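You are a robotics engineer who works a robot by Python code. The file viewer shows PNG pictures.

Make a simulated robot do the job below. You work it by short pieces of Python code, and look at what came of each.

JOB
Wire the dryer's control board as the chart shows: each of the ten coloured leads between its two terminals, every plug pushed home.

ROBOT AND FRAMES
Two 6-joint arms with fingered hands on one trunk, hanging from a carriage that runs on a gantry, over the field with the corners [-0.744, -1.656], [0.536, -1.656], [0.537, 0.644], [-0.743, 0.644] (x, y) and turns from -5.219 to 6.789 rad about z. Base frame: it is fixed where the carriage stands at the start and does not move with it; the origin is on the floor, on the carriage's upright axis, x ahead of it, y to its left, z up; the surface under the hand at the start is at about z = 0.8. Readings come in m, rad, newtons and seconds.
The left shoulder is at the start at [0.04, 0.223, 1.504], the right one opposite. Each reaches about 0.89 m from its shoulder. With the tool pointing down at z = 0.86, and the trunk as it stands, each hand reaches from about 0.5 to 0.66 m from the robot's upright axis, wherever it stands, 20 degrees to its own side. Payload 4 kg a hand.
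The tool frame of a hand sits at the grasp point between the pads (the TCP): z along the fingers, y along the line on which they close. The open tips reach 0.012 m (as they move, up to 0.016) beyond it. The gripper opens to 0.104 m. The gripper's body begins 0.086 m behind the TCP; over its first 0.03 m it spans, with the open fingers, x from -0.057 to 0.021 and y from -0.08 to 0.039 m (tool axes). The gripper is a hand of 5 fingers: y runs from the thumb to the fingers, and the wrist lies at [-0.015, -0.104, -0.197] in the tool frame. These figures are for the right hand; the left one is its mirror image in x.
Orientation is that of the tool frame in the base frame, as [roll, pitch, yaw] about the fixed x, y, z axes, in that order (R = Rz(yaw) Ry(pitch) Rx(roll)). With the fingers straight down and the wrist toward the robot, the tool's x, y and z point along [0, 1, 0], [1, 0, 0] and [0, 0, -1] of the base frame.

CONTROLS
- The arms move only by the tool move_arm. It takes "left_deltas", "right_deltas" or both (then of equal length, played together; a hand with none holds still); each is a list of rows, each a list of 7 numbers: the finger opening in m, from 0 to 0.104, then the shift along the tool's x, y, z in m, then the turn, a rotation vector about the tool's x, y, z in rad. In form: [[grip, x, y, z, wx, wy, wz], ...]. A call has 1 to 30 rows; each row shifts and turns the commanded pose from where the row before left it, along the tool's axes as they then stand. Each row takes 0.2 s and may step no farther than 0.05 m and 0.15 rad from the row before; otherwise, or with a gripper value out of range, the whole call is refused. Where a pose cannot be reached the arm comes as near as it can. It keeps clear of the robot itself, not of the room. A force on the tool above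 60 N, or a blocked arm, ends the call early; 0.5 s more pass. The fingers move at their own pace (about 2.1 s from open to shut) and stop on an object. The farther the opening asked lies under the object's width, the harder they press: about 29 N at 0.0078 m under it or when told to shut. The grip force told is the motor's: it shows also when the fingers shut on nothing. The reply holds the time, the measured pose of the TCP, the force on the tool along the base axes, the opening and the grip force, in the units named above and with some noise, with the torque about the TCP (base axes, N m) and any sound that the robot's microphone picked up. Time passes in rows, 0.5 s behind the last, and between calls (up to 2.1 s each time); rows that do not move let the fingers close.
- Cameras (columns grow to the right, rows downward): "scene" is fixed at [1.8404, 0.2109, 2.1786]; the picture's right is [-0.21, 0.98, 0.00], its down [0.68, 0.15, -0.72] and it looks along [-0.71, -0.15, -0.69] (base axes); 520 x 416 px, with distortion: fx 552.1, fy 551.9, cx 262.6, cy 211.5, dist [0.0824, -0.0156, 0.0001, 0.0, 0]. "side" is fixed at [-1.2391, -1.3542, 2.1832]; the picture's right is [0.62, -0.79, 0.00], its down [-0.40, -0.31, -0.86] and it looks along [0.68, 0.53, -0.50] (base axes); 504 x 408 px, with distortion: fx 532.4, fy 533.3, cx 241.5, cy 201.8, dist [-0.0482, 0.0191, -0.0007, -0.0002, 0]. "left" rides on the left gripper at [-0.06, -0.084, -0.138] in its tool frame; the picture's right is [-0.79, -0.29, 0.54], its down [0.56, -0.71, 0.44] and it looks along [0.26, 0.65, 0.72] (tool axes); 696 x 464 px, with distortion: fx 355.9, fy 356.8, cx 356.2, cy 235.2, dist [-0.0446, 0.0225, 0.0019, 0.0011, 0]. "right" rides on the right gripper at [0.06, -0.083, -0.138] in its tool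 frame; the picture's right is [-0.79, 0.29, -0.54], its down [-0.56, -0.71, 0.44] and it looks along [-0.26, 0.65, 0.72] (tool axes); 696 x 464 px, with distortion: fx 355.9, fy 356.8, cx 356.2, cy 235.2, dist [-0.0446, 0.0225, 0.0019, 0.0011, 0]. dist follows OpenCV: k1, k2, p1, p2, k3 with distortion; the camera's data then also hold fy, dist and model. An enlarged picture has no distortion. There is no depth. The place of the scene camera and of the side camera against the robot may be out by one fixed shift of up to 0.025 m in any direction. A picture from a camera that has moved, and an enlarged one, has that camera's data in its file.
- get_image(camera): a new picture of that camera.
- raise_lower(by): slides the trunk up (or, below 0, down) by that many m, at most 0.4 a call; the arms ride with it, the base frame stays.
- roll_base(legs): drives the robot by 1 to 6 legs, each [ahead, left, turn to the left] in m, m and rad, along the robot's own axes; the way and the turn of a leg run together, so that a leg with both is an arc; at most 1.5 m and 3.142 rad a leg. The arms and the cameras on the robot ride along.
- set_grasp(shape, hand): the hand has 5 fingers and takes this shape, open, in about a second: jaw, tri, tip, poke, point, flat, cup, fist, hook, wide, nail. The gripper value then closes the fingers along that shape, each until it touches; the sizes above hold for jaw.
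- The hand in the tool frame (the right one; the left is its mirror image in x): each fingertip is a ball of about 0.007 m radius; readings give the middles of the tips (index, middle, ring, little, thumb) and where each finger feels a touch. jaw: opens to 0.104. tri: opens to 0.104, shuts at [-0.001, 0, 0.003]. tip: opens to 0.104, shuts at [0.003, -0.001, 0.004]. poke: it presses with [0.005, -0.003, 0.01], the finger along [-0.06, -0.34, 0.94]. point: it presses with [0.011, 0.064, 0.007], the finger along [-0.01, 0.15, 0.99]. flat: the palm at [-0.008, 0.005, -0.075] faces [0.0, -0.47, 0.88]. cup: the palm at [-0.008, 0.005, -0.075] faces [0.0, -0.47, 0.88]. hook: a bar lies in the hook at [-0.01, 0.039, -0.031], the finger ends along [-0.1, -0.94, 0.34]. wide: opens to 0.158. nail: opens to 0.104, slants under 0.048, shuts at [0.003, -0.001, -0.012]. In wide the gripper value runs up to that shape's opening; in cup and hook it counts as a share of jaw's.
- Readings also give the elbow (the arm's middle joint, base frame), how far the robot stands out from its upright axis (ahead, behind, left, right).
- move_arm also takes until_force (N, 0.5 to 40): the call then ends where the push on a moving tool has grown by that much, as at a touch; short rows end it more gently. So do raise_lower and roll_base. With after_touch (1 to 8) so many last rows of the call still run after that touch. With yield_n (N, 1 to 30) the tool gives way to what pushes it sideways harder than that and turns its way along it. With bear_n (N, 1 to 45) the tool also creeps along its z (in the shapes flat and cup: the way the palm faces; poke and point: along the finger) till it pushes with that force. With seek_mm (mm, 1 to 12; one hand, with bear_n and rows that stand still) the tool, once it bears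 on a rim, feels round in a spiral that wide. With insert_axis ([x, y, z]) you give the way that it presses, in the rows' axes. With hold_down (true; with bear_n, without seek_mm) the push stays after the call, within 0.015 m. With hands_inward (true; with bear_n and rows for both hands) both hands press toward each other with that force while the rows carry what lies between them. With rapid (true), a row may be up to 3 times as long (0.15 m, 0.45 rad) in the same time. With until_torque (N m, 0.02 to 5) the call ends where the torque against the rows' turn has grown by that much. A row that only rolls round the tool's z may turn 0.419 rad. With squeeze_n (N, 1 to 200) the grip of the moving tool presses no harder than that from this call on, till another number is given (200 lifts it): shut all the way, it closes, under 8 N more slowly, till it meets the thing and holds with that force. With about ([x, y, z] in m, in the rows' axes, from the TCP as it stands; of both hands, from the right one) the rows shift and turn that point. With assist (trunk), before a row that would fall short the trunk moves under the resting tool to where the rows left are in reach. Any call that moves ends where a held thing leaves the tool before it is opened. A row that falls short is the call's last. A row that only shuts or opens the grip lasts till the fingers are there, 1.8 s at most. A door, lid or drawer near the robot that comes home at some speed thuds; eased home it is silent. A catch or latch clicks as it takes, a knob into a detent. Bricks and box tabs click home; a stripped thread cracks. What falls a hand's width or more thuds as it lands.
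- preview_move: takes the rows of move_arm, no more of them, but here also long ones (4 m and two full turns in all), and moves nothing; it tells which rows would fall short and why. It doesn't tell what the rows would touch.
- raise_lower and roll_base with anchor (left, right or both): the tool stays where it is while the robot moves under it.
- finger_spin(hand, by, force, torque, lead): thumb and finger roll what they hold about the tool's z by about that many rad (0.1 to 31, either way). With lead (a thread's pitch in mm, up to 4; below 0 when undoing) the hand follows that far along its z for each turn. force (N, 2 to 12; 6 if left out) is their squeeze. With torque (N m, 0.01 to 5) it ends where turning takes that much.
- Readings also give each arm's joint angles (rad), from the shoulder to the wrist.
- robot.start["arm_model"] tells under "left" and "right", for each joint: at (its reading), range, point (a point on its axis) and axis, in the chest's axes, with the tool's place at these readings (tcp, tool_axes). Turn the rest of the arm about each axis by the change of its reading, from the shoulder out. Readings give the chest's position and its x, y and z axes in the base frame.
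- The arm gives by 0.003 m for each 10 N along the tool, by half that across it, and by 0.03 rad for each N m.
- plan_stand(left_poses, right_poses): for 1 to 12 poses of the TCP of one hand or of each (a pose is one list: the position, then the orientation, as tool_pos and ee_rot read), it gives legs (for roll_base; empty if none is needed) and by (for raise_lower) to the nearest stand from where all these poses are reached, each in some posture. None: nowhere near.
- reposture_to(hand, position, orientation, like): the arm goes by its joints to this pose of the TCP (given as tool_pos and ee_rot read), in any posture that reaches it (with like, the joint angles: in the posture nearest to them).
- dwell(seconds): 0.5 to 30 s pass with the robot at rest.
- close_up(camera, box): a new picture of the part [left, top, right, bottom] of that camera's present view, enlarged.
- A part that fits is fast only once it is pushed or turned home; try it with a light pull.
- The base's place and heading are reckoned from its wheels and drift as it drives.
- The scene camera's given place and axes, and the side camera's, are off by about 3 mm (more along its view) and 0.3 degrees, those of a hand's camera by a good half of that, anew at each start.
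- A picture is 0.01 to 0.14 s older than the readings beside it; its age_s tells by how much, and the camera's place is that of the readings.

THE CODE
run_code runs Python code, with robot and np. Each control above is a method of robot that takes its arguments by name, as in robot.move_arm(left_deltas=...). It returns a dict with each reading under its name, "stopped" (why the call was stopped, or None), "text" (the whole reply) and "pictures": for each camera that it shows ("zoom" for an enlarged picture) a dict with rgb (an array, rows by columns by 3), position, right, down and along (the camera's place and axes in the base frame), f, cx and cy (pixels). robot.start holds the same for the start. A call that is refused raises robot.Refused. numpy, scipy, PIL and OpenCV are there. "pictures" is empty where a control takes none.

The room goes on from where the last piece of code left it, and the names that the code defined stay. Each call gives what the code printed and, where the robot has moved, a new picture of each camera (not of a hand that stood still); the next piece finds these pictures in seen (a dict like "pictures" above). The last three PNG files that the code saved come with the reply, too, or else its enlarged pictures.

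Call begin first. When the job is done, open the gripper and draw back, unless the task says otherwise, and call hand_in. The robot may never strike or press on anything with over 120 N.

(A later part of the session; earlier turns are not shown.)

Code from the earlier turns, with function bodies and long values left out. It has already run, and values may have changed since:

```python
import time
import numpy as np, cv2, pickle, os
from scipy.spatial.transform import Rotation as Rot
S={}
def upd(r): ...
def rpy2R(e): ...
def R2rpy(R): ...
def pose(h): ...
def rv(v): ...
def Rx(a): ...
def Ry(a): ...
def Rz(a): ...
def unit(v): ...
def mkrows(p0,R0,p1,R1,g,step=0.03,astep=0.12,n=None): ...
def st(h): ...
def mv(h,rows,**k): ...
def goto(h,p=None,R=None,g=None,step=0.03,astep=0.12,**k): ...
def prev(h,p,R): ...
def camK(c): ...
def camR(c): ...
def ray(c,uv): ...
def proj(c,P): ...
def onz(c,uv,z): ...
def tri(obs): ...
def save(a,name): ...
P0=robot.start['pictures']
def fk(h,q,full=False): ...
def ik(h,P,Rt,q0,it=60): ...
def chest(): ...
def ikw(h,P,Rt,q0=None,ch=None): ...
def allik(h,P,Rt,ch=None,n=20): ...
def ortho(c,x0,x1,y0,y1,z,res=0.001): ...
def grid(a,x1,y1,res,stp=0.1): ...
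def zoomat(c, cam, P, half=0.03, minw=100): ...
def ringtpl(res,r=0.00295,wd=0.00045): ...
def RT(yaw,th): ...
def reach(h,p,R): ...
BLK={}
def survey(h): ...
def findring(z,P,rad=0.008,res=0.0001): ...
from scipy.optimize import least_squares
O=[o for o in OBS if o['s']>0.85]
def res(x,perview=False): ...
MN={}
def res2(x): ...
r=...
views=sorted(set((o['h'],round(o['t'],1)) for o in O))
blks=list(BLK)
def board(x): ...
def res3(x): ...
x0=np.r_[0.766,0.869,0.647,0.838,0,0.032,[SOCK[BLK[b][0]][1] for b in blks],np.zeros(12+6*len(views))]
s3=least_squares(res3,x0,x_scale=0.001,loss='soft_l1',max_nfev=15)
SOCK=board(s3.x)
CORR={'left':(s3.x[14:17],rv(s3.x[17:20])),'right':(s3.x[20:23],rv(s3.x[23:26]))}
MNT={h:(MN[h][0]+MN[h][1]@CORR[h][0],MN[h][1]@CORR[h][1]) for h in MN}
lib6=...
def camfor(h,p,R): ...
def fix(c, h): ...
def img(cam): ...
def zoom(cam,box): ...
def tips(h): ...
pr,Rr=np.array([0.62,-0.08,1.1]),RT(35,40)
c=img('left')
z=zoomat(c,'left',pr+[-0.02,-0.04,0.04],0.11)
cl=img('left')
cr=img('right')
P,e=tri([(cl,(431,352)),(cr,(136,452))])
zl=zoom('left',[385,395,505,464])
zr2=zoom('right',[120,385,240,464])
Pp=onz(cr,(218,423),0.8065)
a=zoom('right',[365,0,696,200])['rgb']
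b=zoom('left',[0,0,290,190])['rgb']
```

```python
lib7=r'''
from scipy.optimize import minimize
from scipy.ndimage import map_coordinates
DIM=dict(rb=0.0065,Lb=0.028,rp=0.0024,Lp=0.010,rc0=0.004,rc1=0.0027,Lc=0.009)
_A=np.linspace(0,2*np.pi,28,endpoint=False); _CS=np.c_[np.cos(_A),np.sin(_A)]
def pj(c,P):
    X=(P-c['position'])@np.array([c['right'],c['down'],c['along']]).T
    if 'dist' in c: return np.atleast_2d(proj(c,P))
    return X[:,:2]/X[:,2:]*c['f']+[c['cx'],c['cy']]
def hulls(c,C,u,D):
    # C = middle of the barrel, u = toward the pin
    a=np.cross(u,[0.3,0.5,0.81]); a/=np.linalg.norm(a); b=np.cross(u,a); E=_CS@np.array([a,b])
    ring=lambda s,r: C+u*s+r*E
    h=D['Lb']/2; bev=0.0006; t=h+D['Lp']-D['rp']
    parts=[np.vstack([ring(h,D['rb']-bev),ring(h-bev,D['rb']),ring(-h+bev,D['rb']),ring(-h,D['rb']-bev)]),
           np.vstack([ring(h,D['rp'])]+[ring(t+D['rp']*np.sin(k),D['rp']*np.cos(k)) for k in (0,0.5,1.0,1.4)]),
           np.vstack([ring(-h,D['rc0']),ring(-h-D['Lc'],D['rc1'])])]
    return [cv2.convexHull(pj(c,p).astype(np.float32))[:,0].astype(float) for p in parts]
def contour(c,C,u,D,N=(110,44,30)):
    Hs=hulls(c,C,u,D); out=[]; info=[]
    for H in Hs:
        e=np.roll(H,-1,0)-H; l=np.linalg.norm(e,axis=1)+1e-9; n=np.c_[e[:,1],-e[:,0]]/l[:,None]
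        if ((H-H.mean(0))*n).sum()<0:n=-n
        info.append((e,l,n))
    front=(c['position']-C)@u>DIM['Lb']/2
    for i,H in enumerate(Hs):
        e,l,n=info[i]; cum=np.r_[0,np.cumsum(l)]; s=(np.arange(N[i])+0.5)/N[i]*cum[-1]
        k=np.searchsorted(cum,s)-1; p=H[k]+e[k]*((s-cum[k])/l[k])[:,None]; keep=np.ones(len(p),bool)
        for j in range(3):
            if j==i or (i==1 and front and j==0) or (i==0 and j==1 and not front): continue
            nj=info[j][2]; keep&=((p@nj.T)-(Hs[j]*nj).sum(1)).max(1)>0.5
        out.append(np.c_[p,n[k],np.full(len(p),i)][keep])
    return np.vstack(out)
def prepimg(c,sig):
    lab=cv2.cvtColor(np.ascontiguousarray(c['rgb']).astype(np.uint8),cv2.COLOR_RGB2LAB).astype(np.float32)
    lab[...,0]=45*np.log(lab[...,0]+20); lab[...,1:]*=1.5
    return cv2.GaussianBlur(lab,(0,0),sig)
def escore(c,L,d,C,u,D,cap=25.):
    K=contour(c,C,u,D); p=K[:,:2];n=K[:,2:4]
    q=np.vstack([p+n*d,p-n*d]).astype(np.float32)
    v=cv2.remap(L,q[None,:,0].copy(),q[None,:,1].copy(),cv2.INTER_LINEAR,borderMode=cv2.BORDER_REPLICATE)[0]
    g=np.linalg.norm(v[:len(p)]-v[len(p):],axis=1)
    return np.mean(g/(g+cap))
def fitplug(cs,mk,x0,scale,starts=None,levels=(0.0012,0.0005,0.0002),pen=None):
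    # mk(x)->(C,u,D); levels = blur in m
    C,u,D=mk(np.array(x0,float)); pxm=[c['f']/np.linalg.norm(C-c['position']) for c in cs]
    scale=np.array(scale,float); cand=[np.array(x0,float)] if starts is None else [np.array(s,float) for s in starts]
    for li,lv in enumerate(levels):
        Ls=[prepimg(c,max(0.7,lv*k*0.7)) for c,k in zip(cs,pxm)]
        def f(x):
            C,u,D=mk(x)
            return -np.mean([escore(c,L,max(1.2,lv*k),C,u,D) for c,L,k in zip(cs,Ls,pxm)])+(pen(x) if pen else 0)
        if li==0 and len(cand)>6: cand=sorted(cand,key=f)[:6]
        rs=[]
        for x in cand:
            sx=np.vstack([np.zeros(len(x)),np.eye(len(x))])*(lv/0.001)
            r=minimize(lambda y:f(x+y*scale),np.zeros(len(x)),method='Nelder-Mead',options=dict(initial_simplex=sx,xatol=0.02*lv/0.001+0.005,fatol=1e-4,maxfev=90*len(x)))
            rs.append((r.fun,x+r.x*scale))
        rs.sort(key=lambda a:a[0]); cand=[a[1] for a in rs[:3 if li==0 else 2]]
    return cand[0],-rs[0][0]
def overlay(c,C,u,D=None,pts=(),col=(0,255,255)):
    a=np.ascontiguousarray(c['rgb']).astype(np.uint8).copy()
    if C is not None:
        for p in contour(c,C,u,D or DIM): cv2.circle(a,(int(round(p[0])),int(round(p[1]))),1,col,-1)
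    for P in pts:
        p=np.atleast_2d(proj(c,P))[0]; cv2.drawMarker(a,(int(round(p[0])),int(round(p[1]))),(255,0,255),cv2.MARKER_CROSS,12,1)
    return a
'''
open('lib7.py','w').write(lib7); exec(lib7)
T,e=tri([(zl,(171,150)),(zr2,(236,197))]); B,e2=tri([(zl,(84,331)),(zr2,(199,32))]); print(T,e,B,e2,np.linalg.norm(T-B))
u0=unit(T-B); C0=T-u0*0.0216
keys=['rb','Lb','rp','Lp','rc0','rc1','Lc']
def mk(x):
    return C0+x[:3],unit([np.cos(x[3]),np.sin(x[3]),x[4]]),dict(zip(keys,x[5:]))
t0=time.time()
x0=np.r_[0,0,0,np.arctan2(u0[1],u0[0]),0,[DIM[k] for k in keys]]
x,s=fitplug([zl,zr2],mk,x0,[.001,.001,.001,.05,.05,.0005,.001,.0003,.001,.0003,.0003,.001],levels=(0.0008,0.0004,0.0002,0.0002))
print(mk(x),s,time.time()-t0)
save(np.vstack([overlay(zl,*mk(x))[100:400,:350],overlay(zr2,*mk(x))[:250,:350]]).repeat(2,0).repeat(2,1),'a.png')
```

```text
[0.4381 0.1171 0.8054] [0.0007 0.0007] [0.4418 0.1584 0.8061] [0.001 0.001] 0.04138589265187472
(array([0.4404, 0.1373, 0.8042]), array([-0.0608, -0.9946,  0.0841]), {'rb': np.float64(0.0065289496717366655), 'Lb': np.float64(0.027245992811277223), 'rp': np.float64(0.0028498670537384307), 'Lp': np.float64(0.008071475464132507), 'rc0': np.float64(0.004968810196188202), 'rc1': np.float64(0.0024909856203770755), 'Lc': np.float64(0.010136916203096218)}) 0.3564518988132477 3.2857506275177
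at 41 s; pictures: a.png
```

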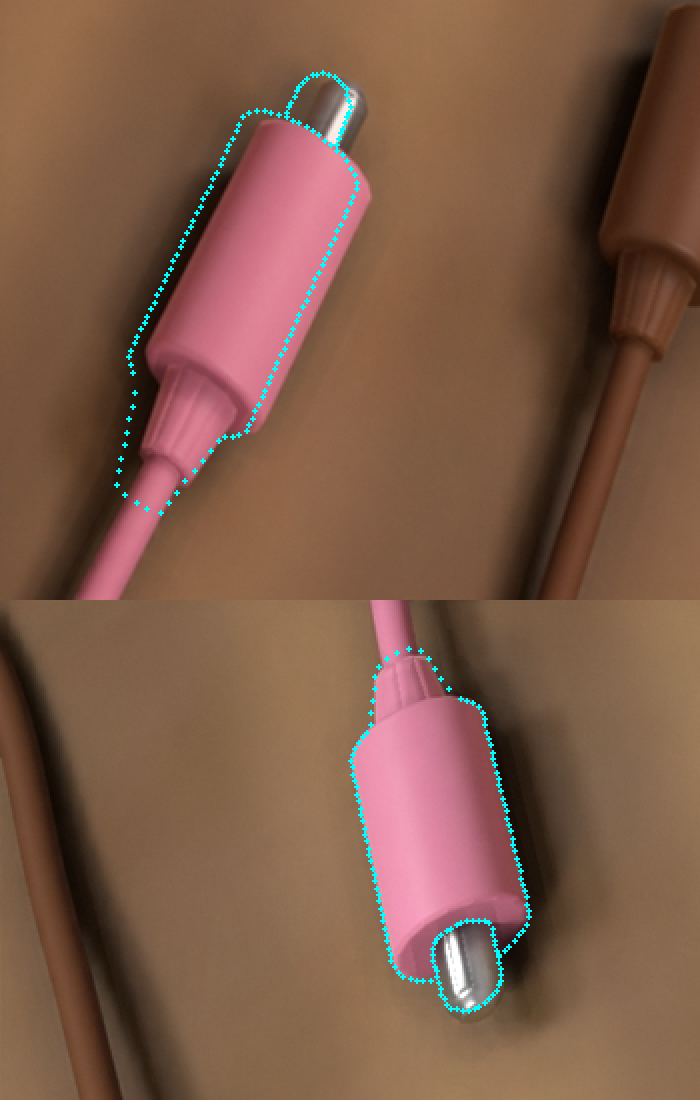

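```python
DIM.update(rc0=0.0042,rc1=0.0027,Lc=0.009,Lp=0.009,Lb=0.027,rp=0.0027)
ZP=0.8055
for z,uv,uv2 in [(zl,(130,237),(171,150)),(zr2,(220,120),(236,197)),(zr2,(565,216),(600,300)),(zl,(578,155),(597,72))]:
    Ci=onz(z,uv,ZP); ui=unit(onz(z,uv2,ZP)-Ci)
    def mk(x): return Ci+[x[0],x[1],0],np.array([np.cos(x[2]),np.sin(x[2]),0]),dict(zip(keys,x[3:]))
    x0=np.r_[0,0,np.arctan2(ui[1],ui[0]),[DIM[k] for k in keys]]
    x,s=fitplug([z],mk,x0,[.001,.001,.05,.0003,.001,.0003,.001,.0003,.0003,.001],levels=(0.0005,0.0003,0.0002,0.0002))
    print(mk(x)[:2],x[3:]*1000,s)
save(overlay(z,*mk(x))[30:300,450:696].repeat(2,0).repeat(2,1),'a.png')
```

```text
(array([0.4391, 0.1372, 0.8055]), array([-0.0901, -0.9959,  0.    ])) [ 6.522  26.3365  2.6835  9.2828  4.1439  2.7158  8.1619] 0.5042617917060852
(array([0.4408, 0.1366, 0.8055]), array([-0.0904, -0.9959,  0.    ])) [ 6.5163 26.1039  2.773   7.7146  4.3904  2.6026  8.3553] 0.5209592580795288
(array([0.4931, 0.0671, 0.8055]), array([-0.003, -1.   ,  0.   ])) [ 6.5252 26.0729  2.761   8.0673  4.4188  2.5053  8.2865] 0.5722273588180542
(array([0.358 , 0.0703, 0.8055]), array([-0.0113, -0.9999,  0.    ])) [ 6.5615 26.4395  2.784   9.0881  4.3207  2.7586  8.0929] 0.4744366407394409
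at 41 s; pictures: a.png
```

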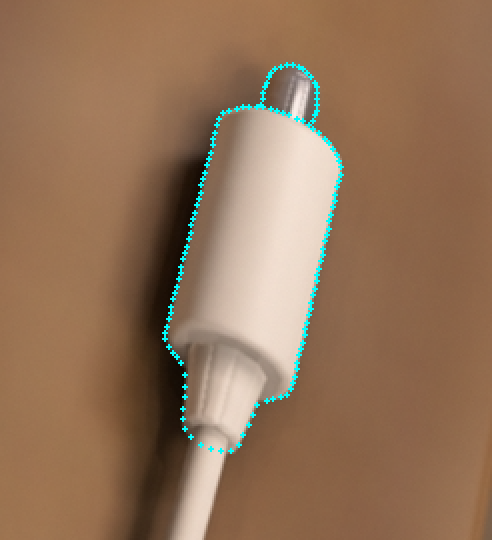

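```python
lib8=r'''
DIM.update(rb=0.0065,Lb=0.026,rp=0.00275,Lp=0.009,rc0=0.0043,rc1=0.0027,Lc=0.0082)
SG={'right':1,'left':-1}
def heading():
    c,C=chest(); return np.degrees(np.arctan2(C[1,0],C[0,0]))
def base_to(x,y,hd=None,**k):
    c,C=chest(); d=C.T@np.array([x-c[0],y-c[1],0]); legs=[]
    if np.hypot(*d[:2])>0.004: legs.append([float(d[0]),float(d[1]),0.])
    if hd is not None and abs(hd-heading())>0.7: legs.append([0.,0.,float(np.radians(hd-heading()))])
    if legs:
        r=upd(robot.roll_base(legs=legs,**k))
        if r['stopped']: print('BASE STOP',r['stopped'])
        return r
def rel(p,R=None):
    c,C=chest()
    return c+C@np.array(p) if R is None else (c+C@np.array(p),C@R)
def go(h,p=None,R=None,g=None,check=True,**k):
    p0,R0=pose(h)
    p=p0 if p is None else np.array(p,float); R=R0 if R is None else R
    if check:
        ok,t=reach(h,p,R)
        if not ok: raise RuntimeError(t)
    r=goto(h,p,R,g,**k)
    if r['stopped'] and 'until_force' not in k: raise RuntimeError('stopped: '+str(r['stopped']))
    return r
def park(h):
    go(h,*rel([0.45,-SG[h]*0.42,-0.25],RT(0,0)))
def extra(r):
    for l in r['text'].split('\n'):
        if not any(l.startswith(k) for k in ('time_s','left_tool','right_tool','left_ee','right_ee','left_wrist','right_wrist','left_ft','right_ft','left_grip','right_grip','left_grasp','right_grasp','left_shape','right_shape','left_fingertips','right_fingertips','left_joint','right_joint','left_elbow','right_elbow','trunk tr','robot x','stands out','chest','left joints allow','right joints allow')): print('   |',l)
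'''
open('lib8.py','w').write(lib8); exec(lib8)
park('left');park('right')
r=upd(robot.raise_lower(by=-0.15)); extra(r)
r=base_to(0.2,-0.16); extra(r)
st('left');st('right');print(chest(),S['left_elbow'],S['right_elbow'])
go('right',[0.70,-0.36,0.92],RT(0,35),g=0.02); st('right'); print(S['right_joint angles'],S['right_elbow'])
```

```text
Traceback (most recent call last):
  File "code20", line 34, in <module>
    park('left');park('right')
    ~~~~^^^^^^^^
RuntimeError: left hand would fall short: row 8 (row 8: the arm can't take that pose from this posture; short by 0.015 m and 0.07 rad; another posture of the arm reaches the last pose; with assist the robot looks for a place from which the rows are in reach)
at 41 s; pictures: scene, side
```

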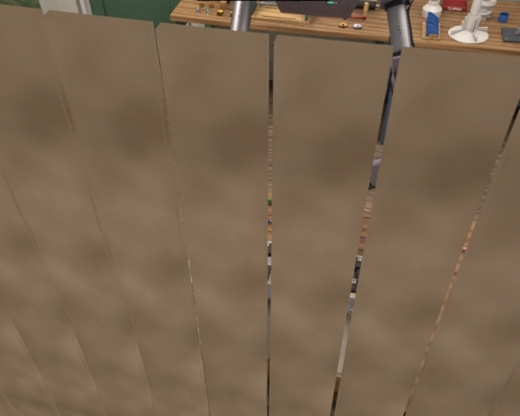

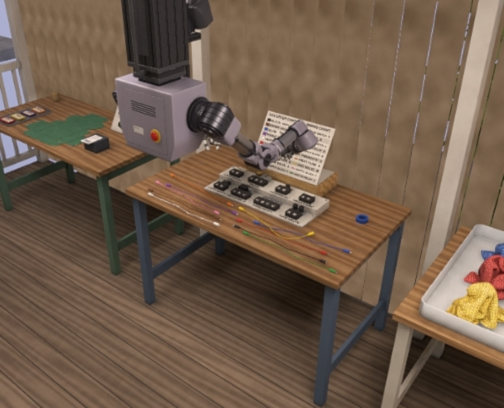

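```python
lib8b=r'''
def park(h):
    s=SG[h]; go(h,*rel([0.46,-s*0.33,-0.29],RT(s*20,s*25)))
'''
open('lib8.py','a').write(lib8b); exec(lib8b)
print(ikw('left',*rel([0.46,0.33,-0.29],RT(-20,-25))))
park('left');park('right')
r=upd(robot.raise_lower(by=-0.15)); extra(r)
r=base_to(0.2,-0.16); extra(r)
st('left');st('right');print(chest(),S['left_elbow'],S['right_elbow'])
go('right',[0.70,-0.36,0.92],RT(0,35),g=0.02); st('right'); print(S['right_joint angles'],S['right_elbow'])
```

```text
(array([ 0.0773,  0.9721,  0.    ,  2.0763,  1.3722, -1.2169,  0.2371]), True)
left p [0.6567 0.1692 1.0663] rpy [-3.14   0.436  1.226] F [0.2, -0.3, -0.9] w 0.0311 gf 0.1 stop None t 50.1
right p [ 0.659  -0.4907  1.0627] rpy [-3.141 -0.438  1.923] F [0.2, -0.2, -0.1] w 0.0131 gf 0.1 stop None t 50.1
(array([ 0.1958, -0.1597,  1.355 ]), array([[ 1.    ,  0.    , -0.0001],
       [ 0.    ,  1.    ,  0.0001],
       [ 0.0001, -0.0001,  1.    ]])) [0.2843, 0.3449, 1.1611] [0.2828, -0.6607, 1.1548]
right p [ 0.7005 -0.3601  0.9183] rpy [-3.136 -0.608  1.573] F [0.5, -0.4, -0.2] w 0.0193 gf 0.0 stop None t 51.9
[0.052, 0.169, 0.0, 1.885, 0.651, -1.216, 0.264] [0.2834, -0.4407, 1.0174]
at 52 s; pictures: scene, right, left, side
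```

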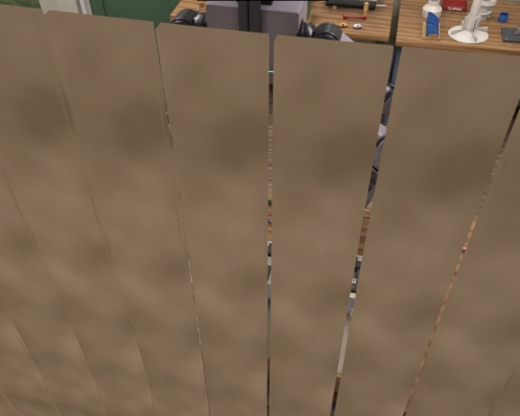

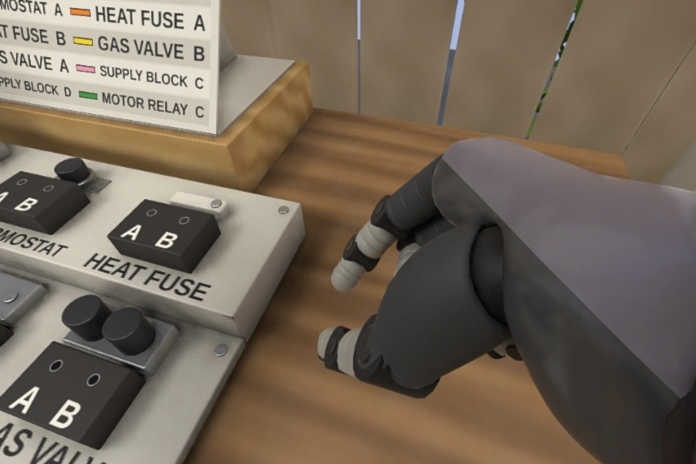

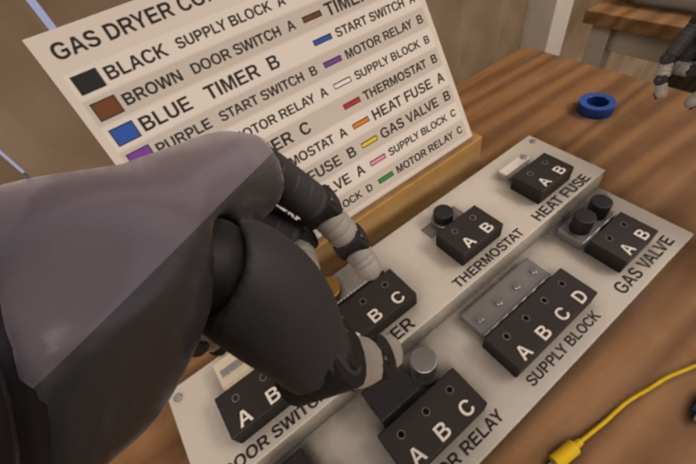

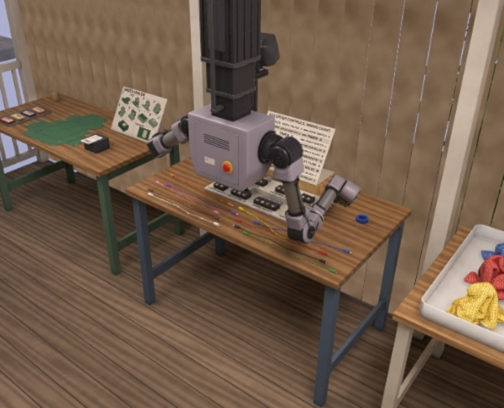

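```python
lib9=r'''
SOCK0={k:v.copy() for k,v in SOCK.items()}
OFF=np.zeros(4)  # dx,dy,dz,yaw of the board in the present (drifting) frame
def W(p,off=None):
    o=OFF if off is None else off; c0=np.array([0.7,0.045,0])
    return rv([0,0,o[3]])@(np.array(p,float)-c0)+c0+o[:3]
def sock(n): return W(SOCK0[n])
USED=set()
def ringobs(h,c=None,rad=0.008,only=None):
    c=c or img(h); out=[]
    for b,ns in BLK.items():
        if only and b not in only: continue
        if all(n in USED for n in ns): continue
        z=zoomat(c,h,np.mean([sock(n) for n in ns],0),half=0.016*len(ns)+0.008)
        if z is None: continue
        for n in ns:
            if n in USED: continue
            Q,s,r,a=findring(z,sock(n),rad=rad)
            if s>0.8: out.append((n,z,Q,s))
    return out
def locate(hs,rad=0.008,verbose=True):
    global OFF
    ob=[]
    for h in hs: ob+=ringobs(h,rad=rad)
    if not ob:
        print('locate: no rings'); return ob
    def f(x):
        out=[]
        for n,z,Q,s in ob:
            d=unit(Q-z['position']); e=W(SOCK0[n],x)-Q; out+=list((e-d*(e@d))/0.0004)
        return np.r_[out,x[2]/0.0007,(x[3]-OFF[3])/0.004]
    s=least_squares(f,OFF,x_scale=0.001,loss='soft_l1'); OFF=s.x
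    if verbose: print('locate',len(ob),'OFF mm/mrad',OFF*1000,'rms',round(float(f(OFF)[:-2].std()*0.4),2))
    return ob
'''
open('lib9.py','w').write(lib9); exec(lib9)
locate(['right']);locate(['left'])
c=img('left'); print('ring',onz(c,(597,103),0.812))
for a in (30,40,48):
    go('right',[0.70,-0.35,0.835],RT(0,a),g=0.02)
    r=goto('right',[0.70,-0.35,0.797],step=0.002,until_force=2.0)
    p,R=pose('right'); T=p+tips('right')@R.T
    print(a,r['stopped'],p,'tip bottoms',T[:,2]-0.007,S['right_wrist_force'],S['right_ft_torque']); extra(r)
    goto('right',[0.70,-0.35,0.84])
```

```text
locate 6 OFF mm/mrad [-0.2633 -1.3165 -0.7019  0.4441] rms 0.06
locate 16 OFF mm/mrad [-0.7888  0.579   0.2523 -0.3218] rms 0.04
ring [ 0.8284 -0.4617  0.812 ]
30 stopped in row 14 (right hand): the force on the tool changed by as much as was asked; the commanded pose now lies on the row's line, as far along as the tool got [ 0.6967 -0.3489  0.8131] tip bottoms [0.806  0.8415 0.8407 0.8381 0.8035] [-0.3, -1.0, 0.4] [0.01, 0.01, 0.03]
   | right_touch: [-, -, -, -, [-0.0061, -0.019, 0.0115]]
   | stopped in row 14 (right hand): the force on the tool changed by as much as was asked; the commanded pose now lies on the row's line, as far along as the tool got
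40 stopped in row 13 (right hand): the force on the tool changed by as much as was asked; the commanded pose now lies on the row's line, as far along as the tool got [ 0.6988 -0.3495  0.8122] tip bottoms [0.8065 0.8349 0.8311 0.8256 0.803 ] [0.9, -0.4, 0.0] [0.02, 0.01, -0.01]
   | right_touch: [-, -, -, -, [-0.0064, -0.0201, 0.0118]]
   | stopped in row 13 (right hand): the force on the tool changed by as much as was asked; the commanded pose now lies on the row's line, as far along as the tool got
48 stopped in row 14 (right hand): the force on the tool changed by as much as was asked; the commanded pose now lies on the row's line, as far along as the tool got [ 0.7001 -0.3498  0.8122] tip bottoms [0.8076 0.829  0.8227 0.8148 0.8034] [-0.1, -0.9, 1.1] [-0.02, 0.0, -0.02]
   | right_touch: [-, -, -, [-0.0516, 0.0161, -0.0411], [-0.0068, -0.0194, 0.0128]]
   | stopped in row 14 (right hand): the force on the tool changed by as much as was asked; the commanded pose now lies on the row's line, as far along as the tool got
at 66 s; pictures: scene, right, side, 271_zoom.png, 272_zoom.png, 273_zoom.png
```

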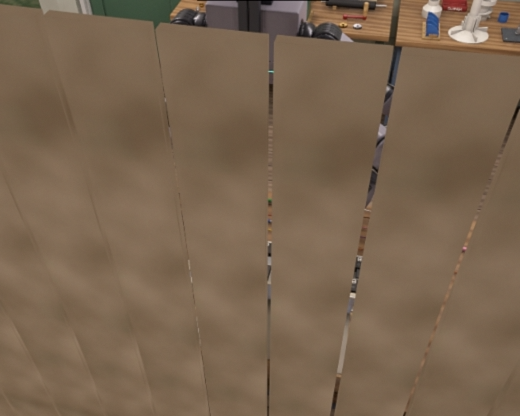

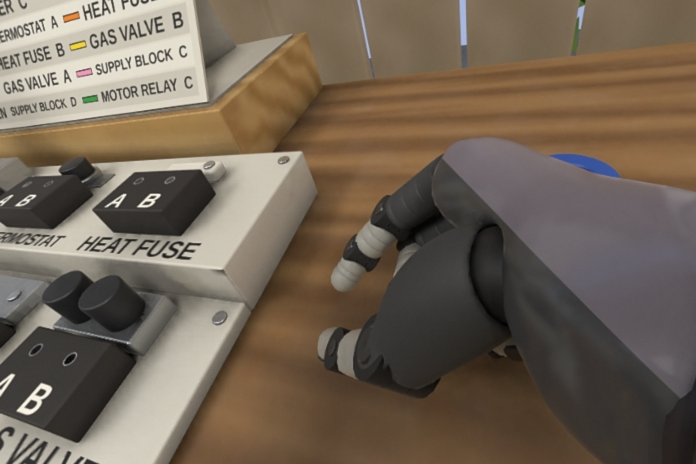

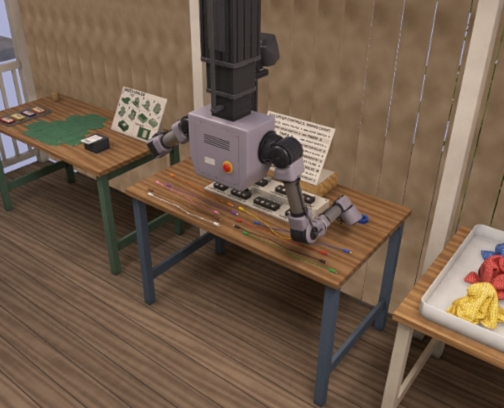

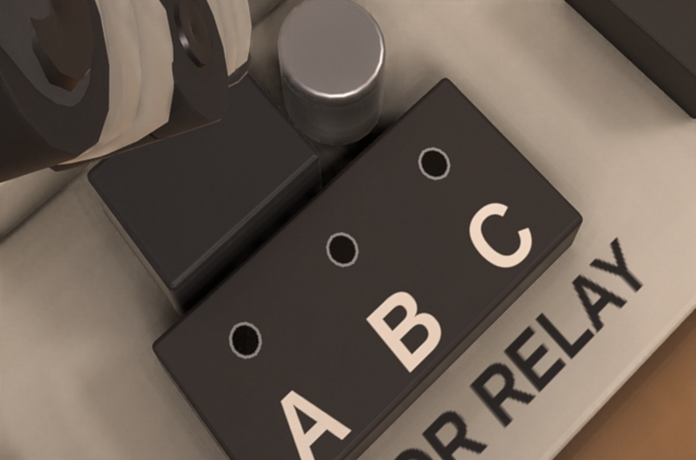

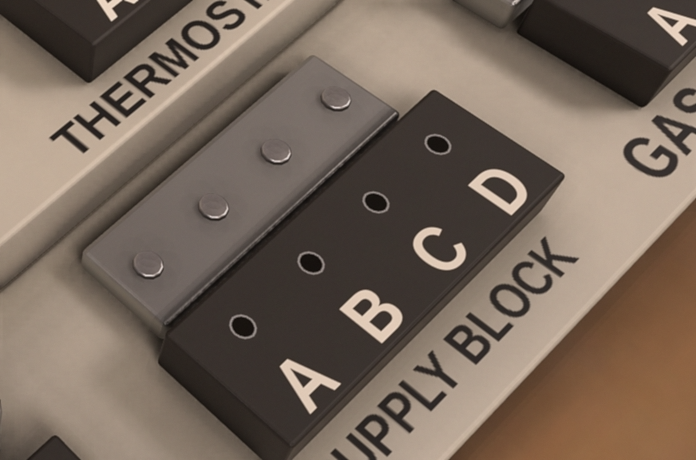

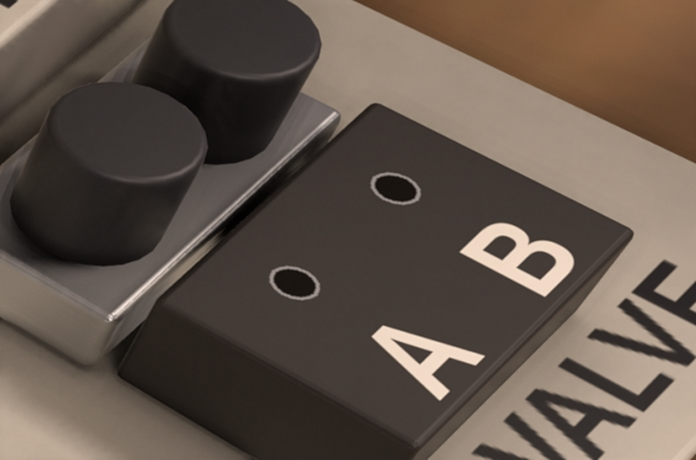

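```python
lib10=r'''
ZT=0.7995; ZP=ZT+0.0065
def mir(h,v): return np.array([SG[h]*v[0],v[1],v[2]],float)
def gframe(h,a=40,b=12):
    a,b=np.radians([a,b]); d=np.array([-np.sin(a)*np.cos(b),np.sin(b),np.cos(a)*np.cos(b)])
    u=unit(np.cross([0.262,0.965,0.007],d)); return mir(h,u),mir(h,d)
GT={h:mir(h,[0.0038,-0.0006,0.004]) for h in SG}
def align(a1,a2,b1,b2):
    # rotation taking a1->b1 exactly, a2->b2 as near as can be
    def fr(p,q):
        p=unit(p); q=unit(np.array(q,float)-p*(p@q)); return np.array([p,q,np.cross(p,q)]).T
    return fr(b1,b2)@fr(a1,a2).T
def Rpick(h,u,a=40,b=12):
    ut,dt=gframe(h,a,b); return align(ut,dt,u,[0,0,-1])
def ang(u): return np.degrees(np.arctan2(u[1],u[0]))
def dirv(a): return np.array([np.cos(np.radians(a)),np.sin(np.radians(a)),0])
def find_plug(h,C0,u0,rad=0.008,dang=20,z=None,name='f.png'):
    z=ZP if z is None else z
    c=img(h); C0=np.array([C0[0],C0[1],z]); zi=zoomat(c,h,C0,0.026+rad)
    if zi is None: raise RuntimeError('plug not in view')
    a0=np.radians(ang(u0))
    mk=lambda x:(C0+[x[0],x[1],0],np.array([np.cos(x[2]),np.sin(x[2]),0]),DIM)
    g=np.arange(-rad,rad+1e-6,0.002)
    starts=[(i,j,a0+k) for i in g for j in g for k in np.radians(np.arange(-dang,dang+1,10))]
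    x,s=fitplug([zi],mk,[0,0,a0],[.001,.001,.06],starts,levels=(0.0008,0.0004,0.0002))
    C,u,_=mk(x); print('plug',C,'ang %.1f score %.2f'%(ang(u),s))
    if name: save(overlay(zi,C,u),name)
    return C,u,s
def touch(h):
    return S['text'].split(h+'_touch: ')[1].split('\n')[0] if h+'_touch' in S['text'] else None
'''
open('lib10.py','w').write(lib10); exec(lib10)
print(gframe('right'),gframe('left'))
R=Rpick('right',[0,1,0]); print(R2rpy(R))
go('right',[0.70,-0.35,0.835],R,g=0.018)
r=goto('right',[0.70,-0.35,0.797],step=0.002,until_force=2.0)
p,Rm=pose('right'); T=p+tips('right')@Rm.T
print(p,'tip z',T[:,2],touch('right'))
go('right',[0.70,-0.35,0.95],g=0.026)
base_to(0.07,0.21)
C0=np.array([0.553,0.052,ZP]);u0=dirv(80)
R=Rpick('right',u0); go('right',C0-u0*0.06+[0,0,0.05],R); st('right'); print(S['right_joint angles'])
C,u,s=find_plug('right',C0,u0,rad=0.012)
```

```text
(array([ 0.7223, -0.2009,  0.6618]), array([-0.6287,  0.2079,  0.7493])) (array([-0.7223, -0.2009,  0.6618]), array([0.6287, 0.2079, 0.7493]))
[-2.8709 -0.6799  1.1912]
[ 0.7004 -0.3501  0.812 ] tip z [0.8103 0.8414 0.8385 0.8337 0.8136] [[0.0021, 0.0158, 0.0118], -, -, -, -]
right p [ 0.5429 -0.0067  0.8563] rpy [-2.868 -0.681  1.019] F [0.7, -0.3, 0.4] w 0.0264 gf 0.0 stop None t 75.9
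[-0.091, 0.12, 0.0, 1.84, 0.459, -1.054, 0.658]
plug [0.5427 0.0652 0.806 ] ang 83.2 score 0.55
at 76 s; pictures: scene, right, left, side, f.png
```

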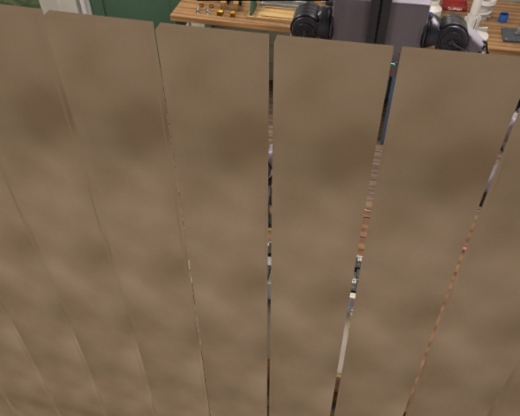

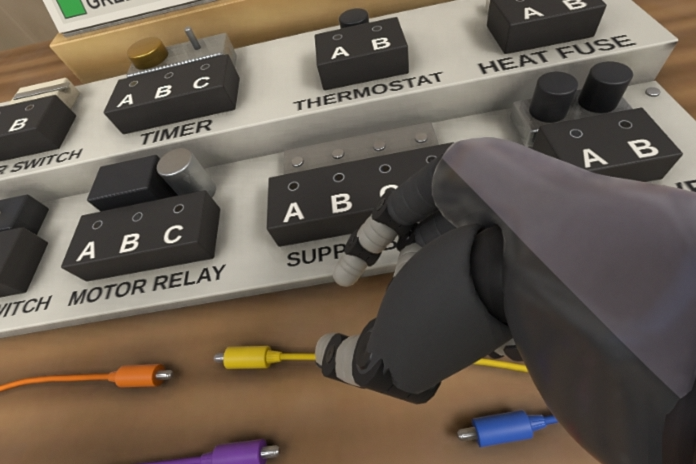

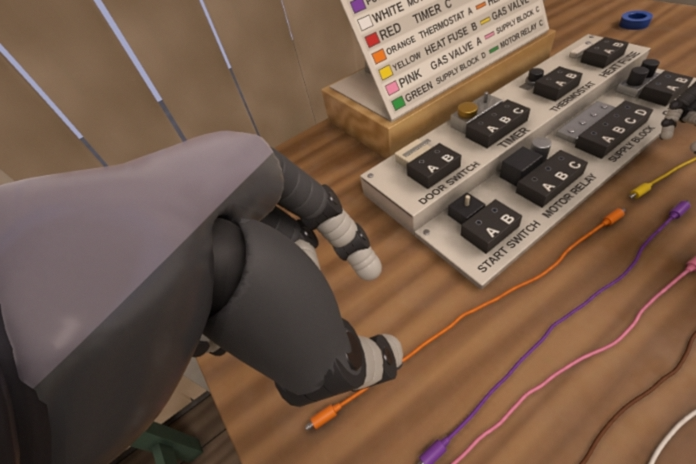

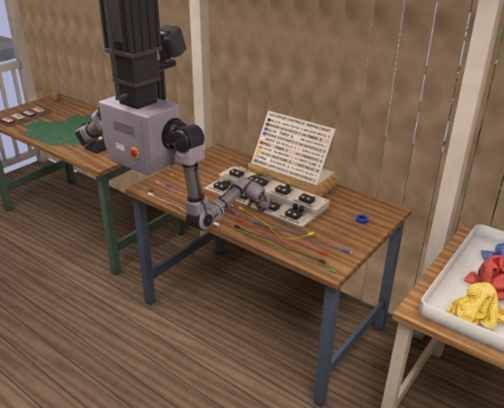

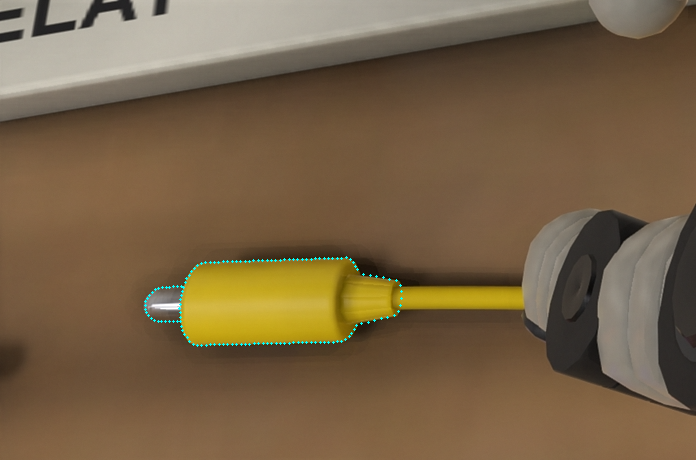

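```python
lib11=r'''
AA,BB=40,7
def gframe(h,a=None,b=None):
    a,b=np.radians([AA if a is None else a,BB if b is None else b]); d=np.array([-np.sin(a)*np.cos(b),np.sin(b),np.cos(a)*np.cos(b)])
    u=unit(np.cross([0.262,0.965,0.007],d)); return mir(h,u),mir(h,d)
def Rpick(h,u,a=None,b=None):
    ut,dt=gframe(h,a,b); return align(ut,dt,u,[0,0,-1])
def settle(h,p,R=None,tol=0.0006,n=2,**k):
    for i in range(n):
        p0,R0=pose(h)
        if np.linalg.norm(p0-p)<tol and (R is None or np.linalg.norm(Rot.from_matrix(R0.T@R).as_rotvec())<0.012): break
        goto(h,p,R,**k)
def descend(h,C,u,back=0.004,g=0.024,a=None,b=None):
    R=Rpick(h,u,a,b); P=C-u*back-R@GT[h]
    go(h,P+[0,0,0.03],R,g=g); goto(h,P+[0,0,0.013],R); settle(h,P+[0,0,0.013],R)
    r=goto(h,P+[0,0,-0.002],R,step=0.0012,until_force=2.0)
    p,Rm=pose(h); print('down: off',(p-P)*1000,'tips z',(p+tips(h)@Rm.T)[[0,4],2],'touch',touch(h),'stop',bool(r['stopped']))
    return P,R
def hold(h,g,n=3,**k):
    return mv(h,[[g,0,0,0,0,0,0]]*n,**k)
'''
open('lib11.py','w').write(lib11); exec(lib11)
P,R=descend('right',C,u)
c=img('right'); z=zoomat(c,'right',C,0.035); save(overlay(z,C,u),'a.png')
c=img('left'); z=zoomat(c,'left',C,0.05); save(overlay(z,None,None),'b.png')
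```

```text
down: off [ 0.3312 -0.6669  3.2562] tips z [0.8094 0.81  ] touch [[0.0033, 0.0194, 0.0129], -, -, -, -] stop True
at 82 s; pictures: scene, right, side, a.png, b.png
```

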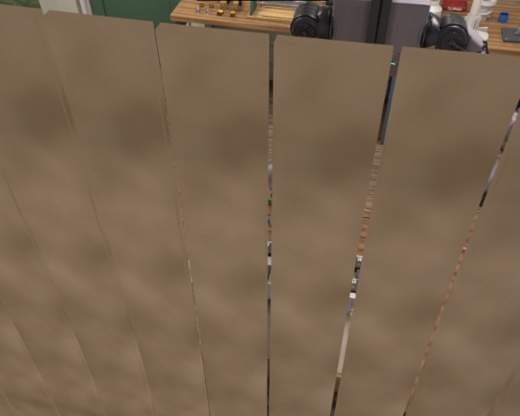

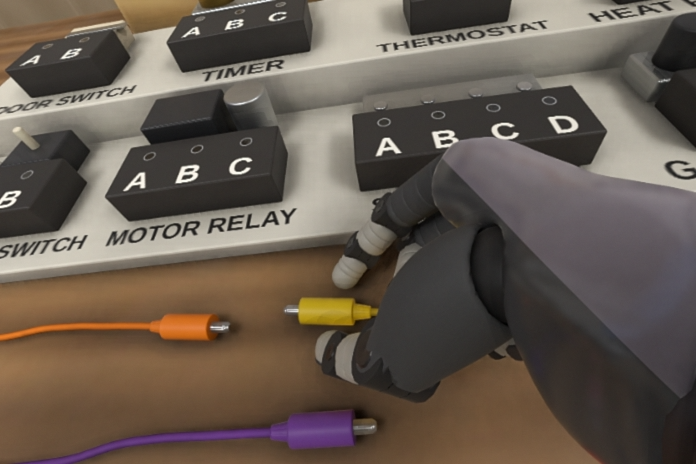

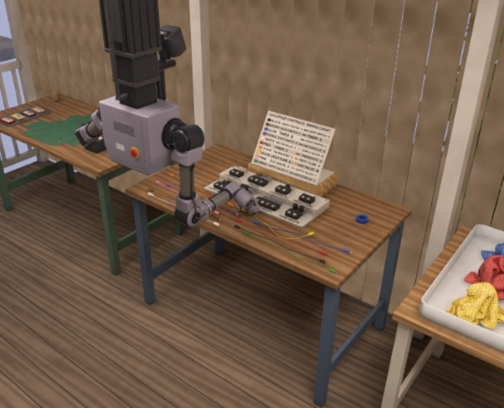

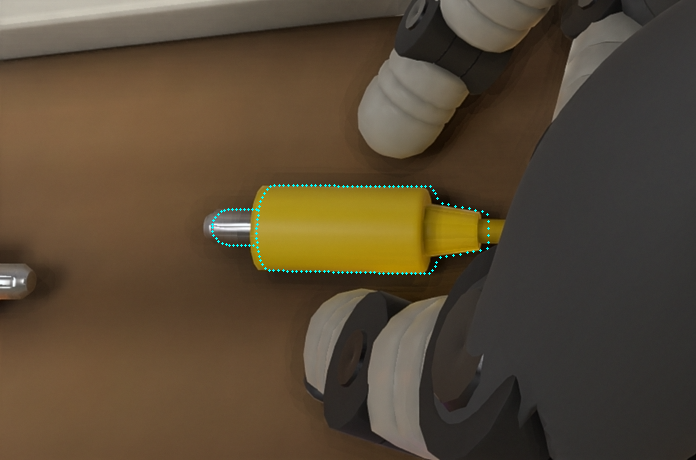

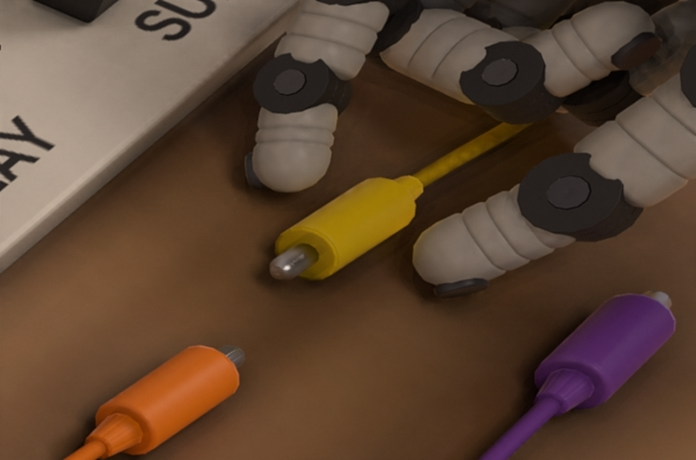

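```python
lib12=r'''
def inhand(h,C0t,u0t,name='h.png',wide=False,ycon=None):
    # plug pose in the tool frame, from the hand's own camera
    p,R=pose(h); c=img(h); zi=zoomat(c,h,p+R@(C0t+u0t*0.003),0.03)
    zt=dict(zi); Rc=MNT[h][1]; zt.update(position=MNT[h][0],right=Rc[:,0],down=Rc[:,1],along=Rc[:,2])
    T=tips(h); n=unit(T[0]-T[4]); mid=(T[0]+T[4])/2
    e1=unit(u0t-n*(u0t@n)); e2=np.cross(n,e1)
    def mk(x):
        u=unit(e1*np.cos(x[3])+e2*np.sin(x[3])+n*x[4]); return C0t+e1*x[0]+e2*x[1]+n*x[2],u,DIM
    def pen(x):
        C,u,_=mk(x); q=C+u*((mid-C)@u); return 0.004*(((q-mid)@n-(ycon or 0))/0.001)**2+0.002*(x[4]/0.08)**2
    A=np.radians(np.arange(-60,61,8) if wide else np.arange(-16,17,8))
    g=np.arange(-0.006,0.0061,0.002) if wide else np.arange(-0.002,0.0021,0.002)
    starts=[(i,j,(mid-C0t)@n,k,0) for i in g for j in g for k in A]
    x,s=fitplug([zt],mk,np.zeros(5),[.001,.001,.0005,.06,.04],starts,levels=(0.0008,0.0004,0.0002,0.00015),pen=pen)
    C,u,_=mk(x); q=C+u*((mid-C)@u)
    print('inhand C',C*1000,'u',u,'tilt %.1f'%np.degrees(np.arctan2(u[2],abs(u[0]))),'pinch back %.1f, axis off n %.1f, across %.1f'%(-(mid-C)@u*1000,(q-mid)@n*1000,(q-mid)@np.cross(n,u)*1000*SG[h]),'score %.2f'%s)
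    if name: save(overlay(zt,C,u),name)
    return C,u,s
'''
open('lib12.py','w').write(lib12); exec(lib12)
r=hold('right',0.0,3); st('right'); print(touch('right'),tips('right')[[0,4]])
p,R=pose('right'); Ct,ut=R.T@(C-p),R.T@u; print(Ct,ut)
Ct,ut,s=inhand('right',Ct,ut,'a.png')
goto('right',p+[0,0,0.05],step=0.008); st('right'); print(touch('right'),tips('right')[[0,4]])
Ct,ut,s=inhand('right',Ct,ut,'b.png',wide=True)
c=img('left'); p,R=pose('right'); z=zoomat(c,'left',p,0.05); save(overlay(z,p+R@Ct,R@ut),'c.png')
```

```text
right p [0.542  0.0538 0.8126] rpy [-2.98  -0.699  1.142] F [-1.4, 1.7, 7.5] w 0.0055 gf 28.5 stop None t 83.5
[[0.0015, 0.0032, 0.006], -, -, -, [-0.0042, -0.0062, 0.0034]] [[ 0.0064  0.0023  0.0019]
 [-0.0048 -0.0093  0.0009]]
[ 0.0039 -0.0022  0.0124] [ 0.7291 -0.202   0.6539]
inhand C [ 0.6578 -3.7261 10.5231] u [ 0.6006 -0.5873  0.5426] tilt 42.1 pinch back 5.0, axis off n 0.2, across -7.6 score 0.43
right p [0.541  0.0535 0.8233] rpy [-2.978 -0.693  1.145] F [-0.8, -0.2, 0.3] w 0.0001 gf 23.0 stop stopped in row 4 (right hand): the held thing left the tool; the commanded pose is now the measured one t 84.8
None [[ 0.0044 -0.0017  0.0019]
 [-0.0042  0.0012  0.0004]]
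inhand C [-1.3686  1.135  10.5232] u [-0.2833 -0.0883  0.9549] tilt 73.5 pinch back 9.2, axis off n 0.5, across -2.5 score 0.24
at 88 s; pictures: scene, right, side, a.png, b.png, c.png
```

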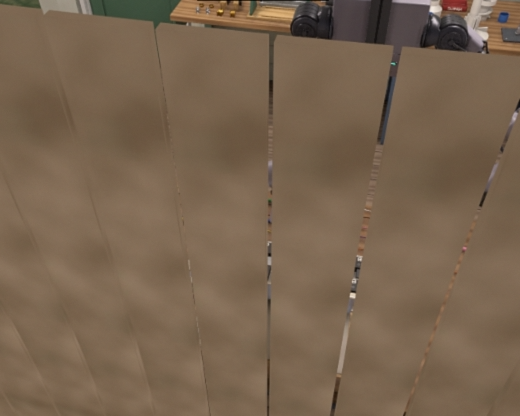

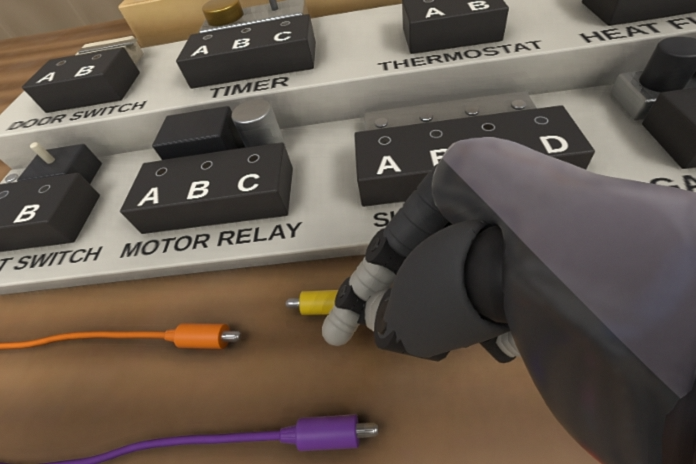

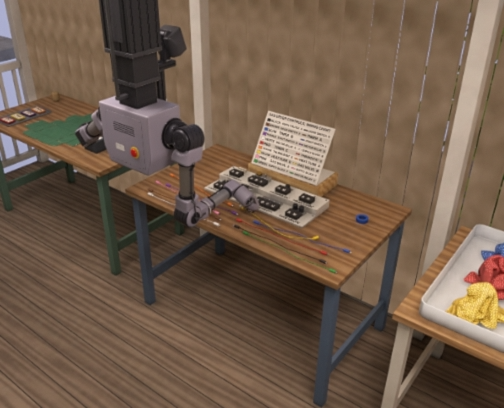

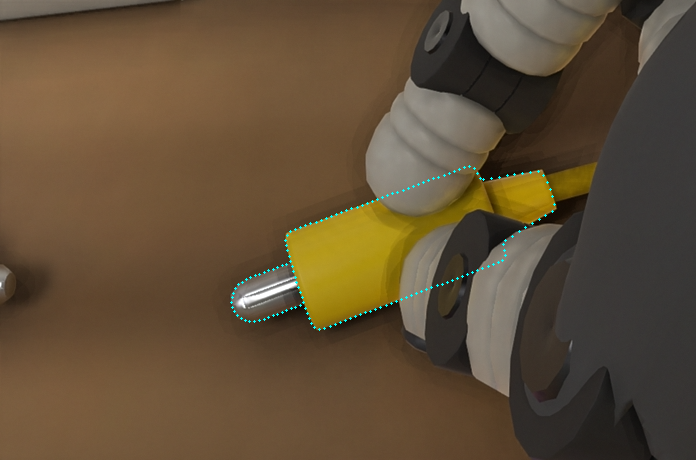

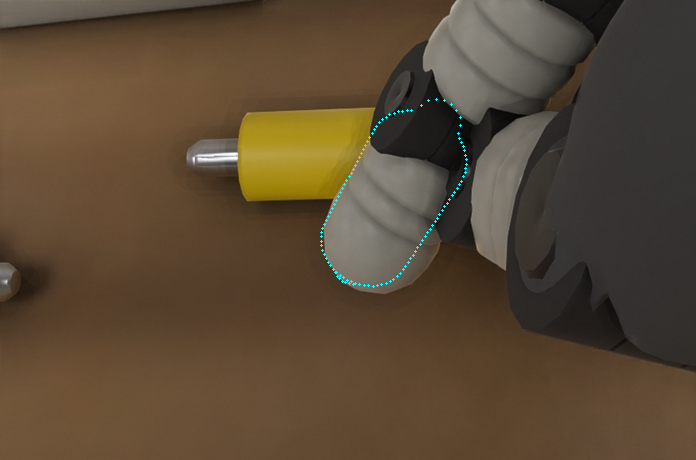

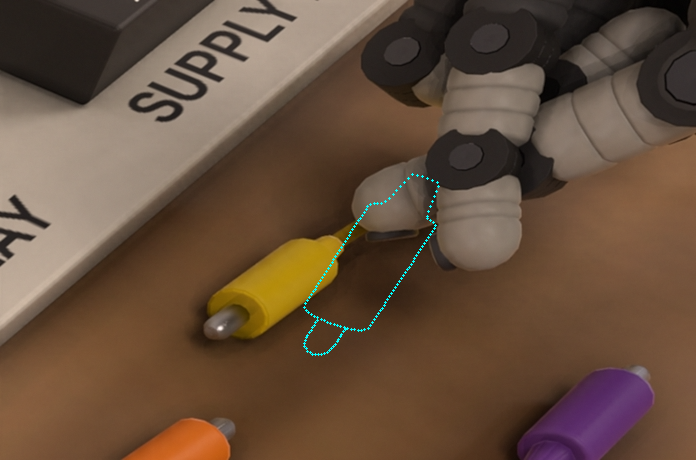

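```python
p,R=pose('right'); goto('right',p+[0,0,0.05],g=0.03)
upd(robot.set_grasp(shape='nail',hand='right'))
tl=[]
for g in (0.04,0.03,0.023,0.013,0.008):
    hold('right',g,3); print(g,S['right_gripper_width'],tips('right')[[0,4]].ravel(),tips('right')[1])
    if g in(0.023,0.013):
        p,R=pose('right'); c=img('left'); z=zoomat(c,'left',p,0.05); c=img('right'); z2=zoomat(c,'right',p+R@[0,0,-0.01],0.035)
        tl.append(np.hstack([z['rgb'][:,100:600],z2['rgb'][:,100:600]]))
hold('right',0.024,3)
save(np.vstack(tl),'a.png')
```

```text
0.04 0.0398 [ 0.0082  0.0266 -0.0123  0.0001 -0.029  -0.0134] [-0.0102 -0.0048 -0.0477]
0.03 0.0297 [ 0.0083  0.0208 -0.0123  0.0009 -0.022  -0.0126] [-0.0102 -0.0048 -0.0477]
0.023 0.0215 [ 0.0085  0.0183 -0.0116  0.0015 -0.0196 -0.0128] [-0.0102 -0.0048 -0.0477]
0.013 0.0117 [ 0.0073  0.012  -0.012   0.0014 -0.0141 -0.0129] [-0.0102 -0.0048 -0.0477]
0.008 0.0075 [ 0.0074  0.0096 -0.0119  0.0014 -0.0109 -0.0131] [-0.0102 -0.0048 -0.0477]
at 98 s; pictures: scene, right, side, a.png
```

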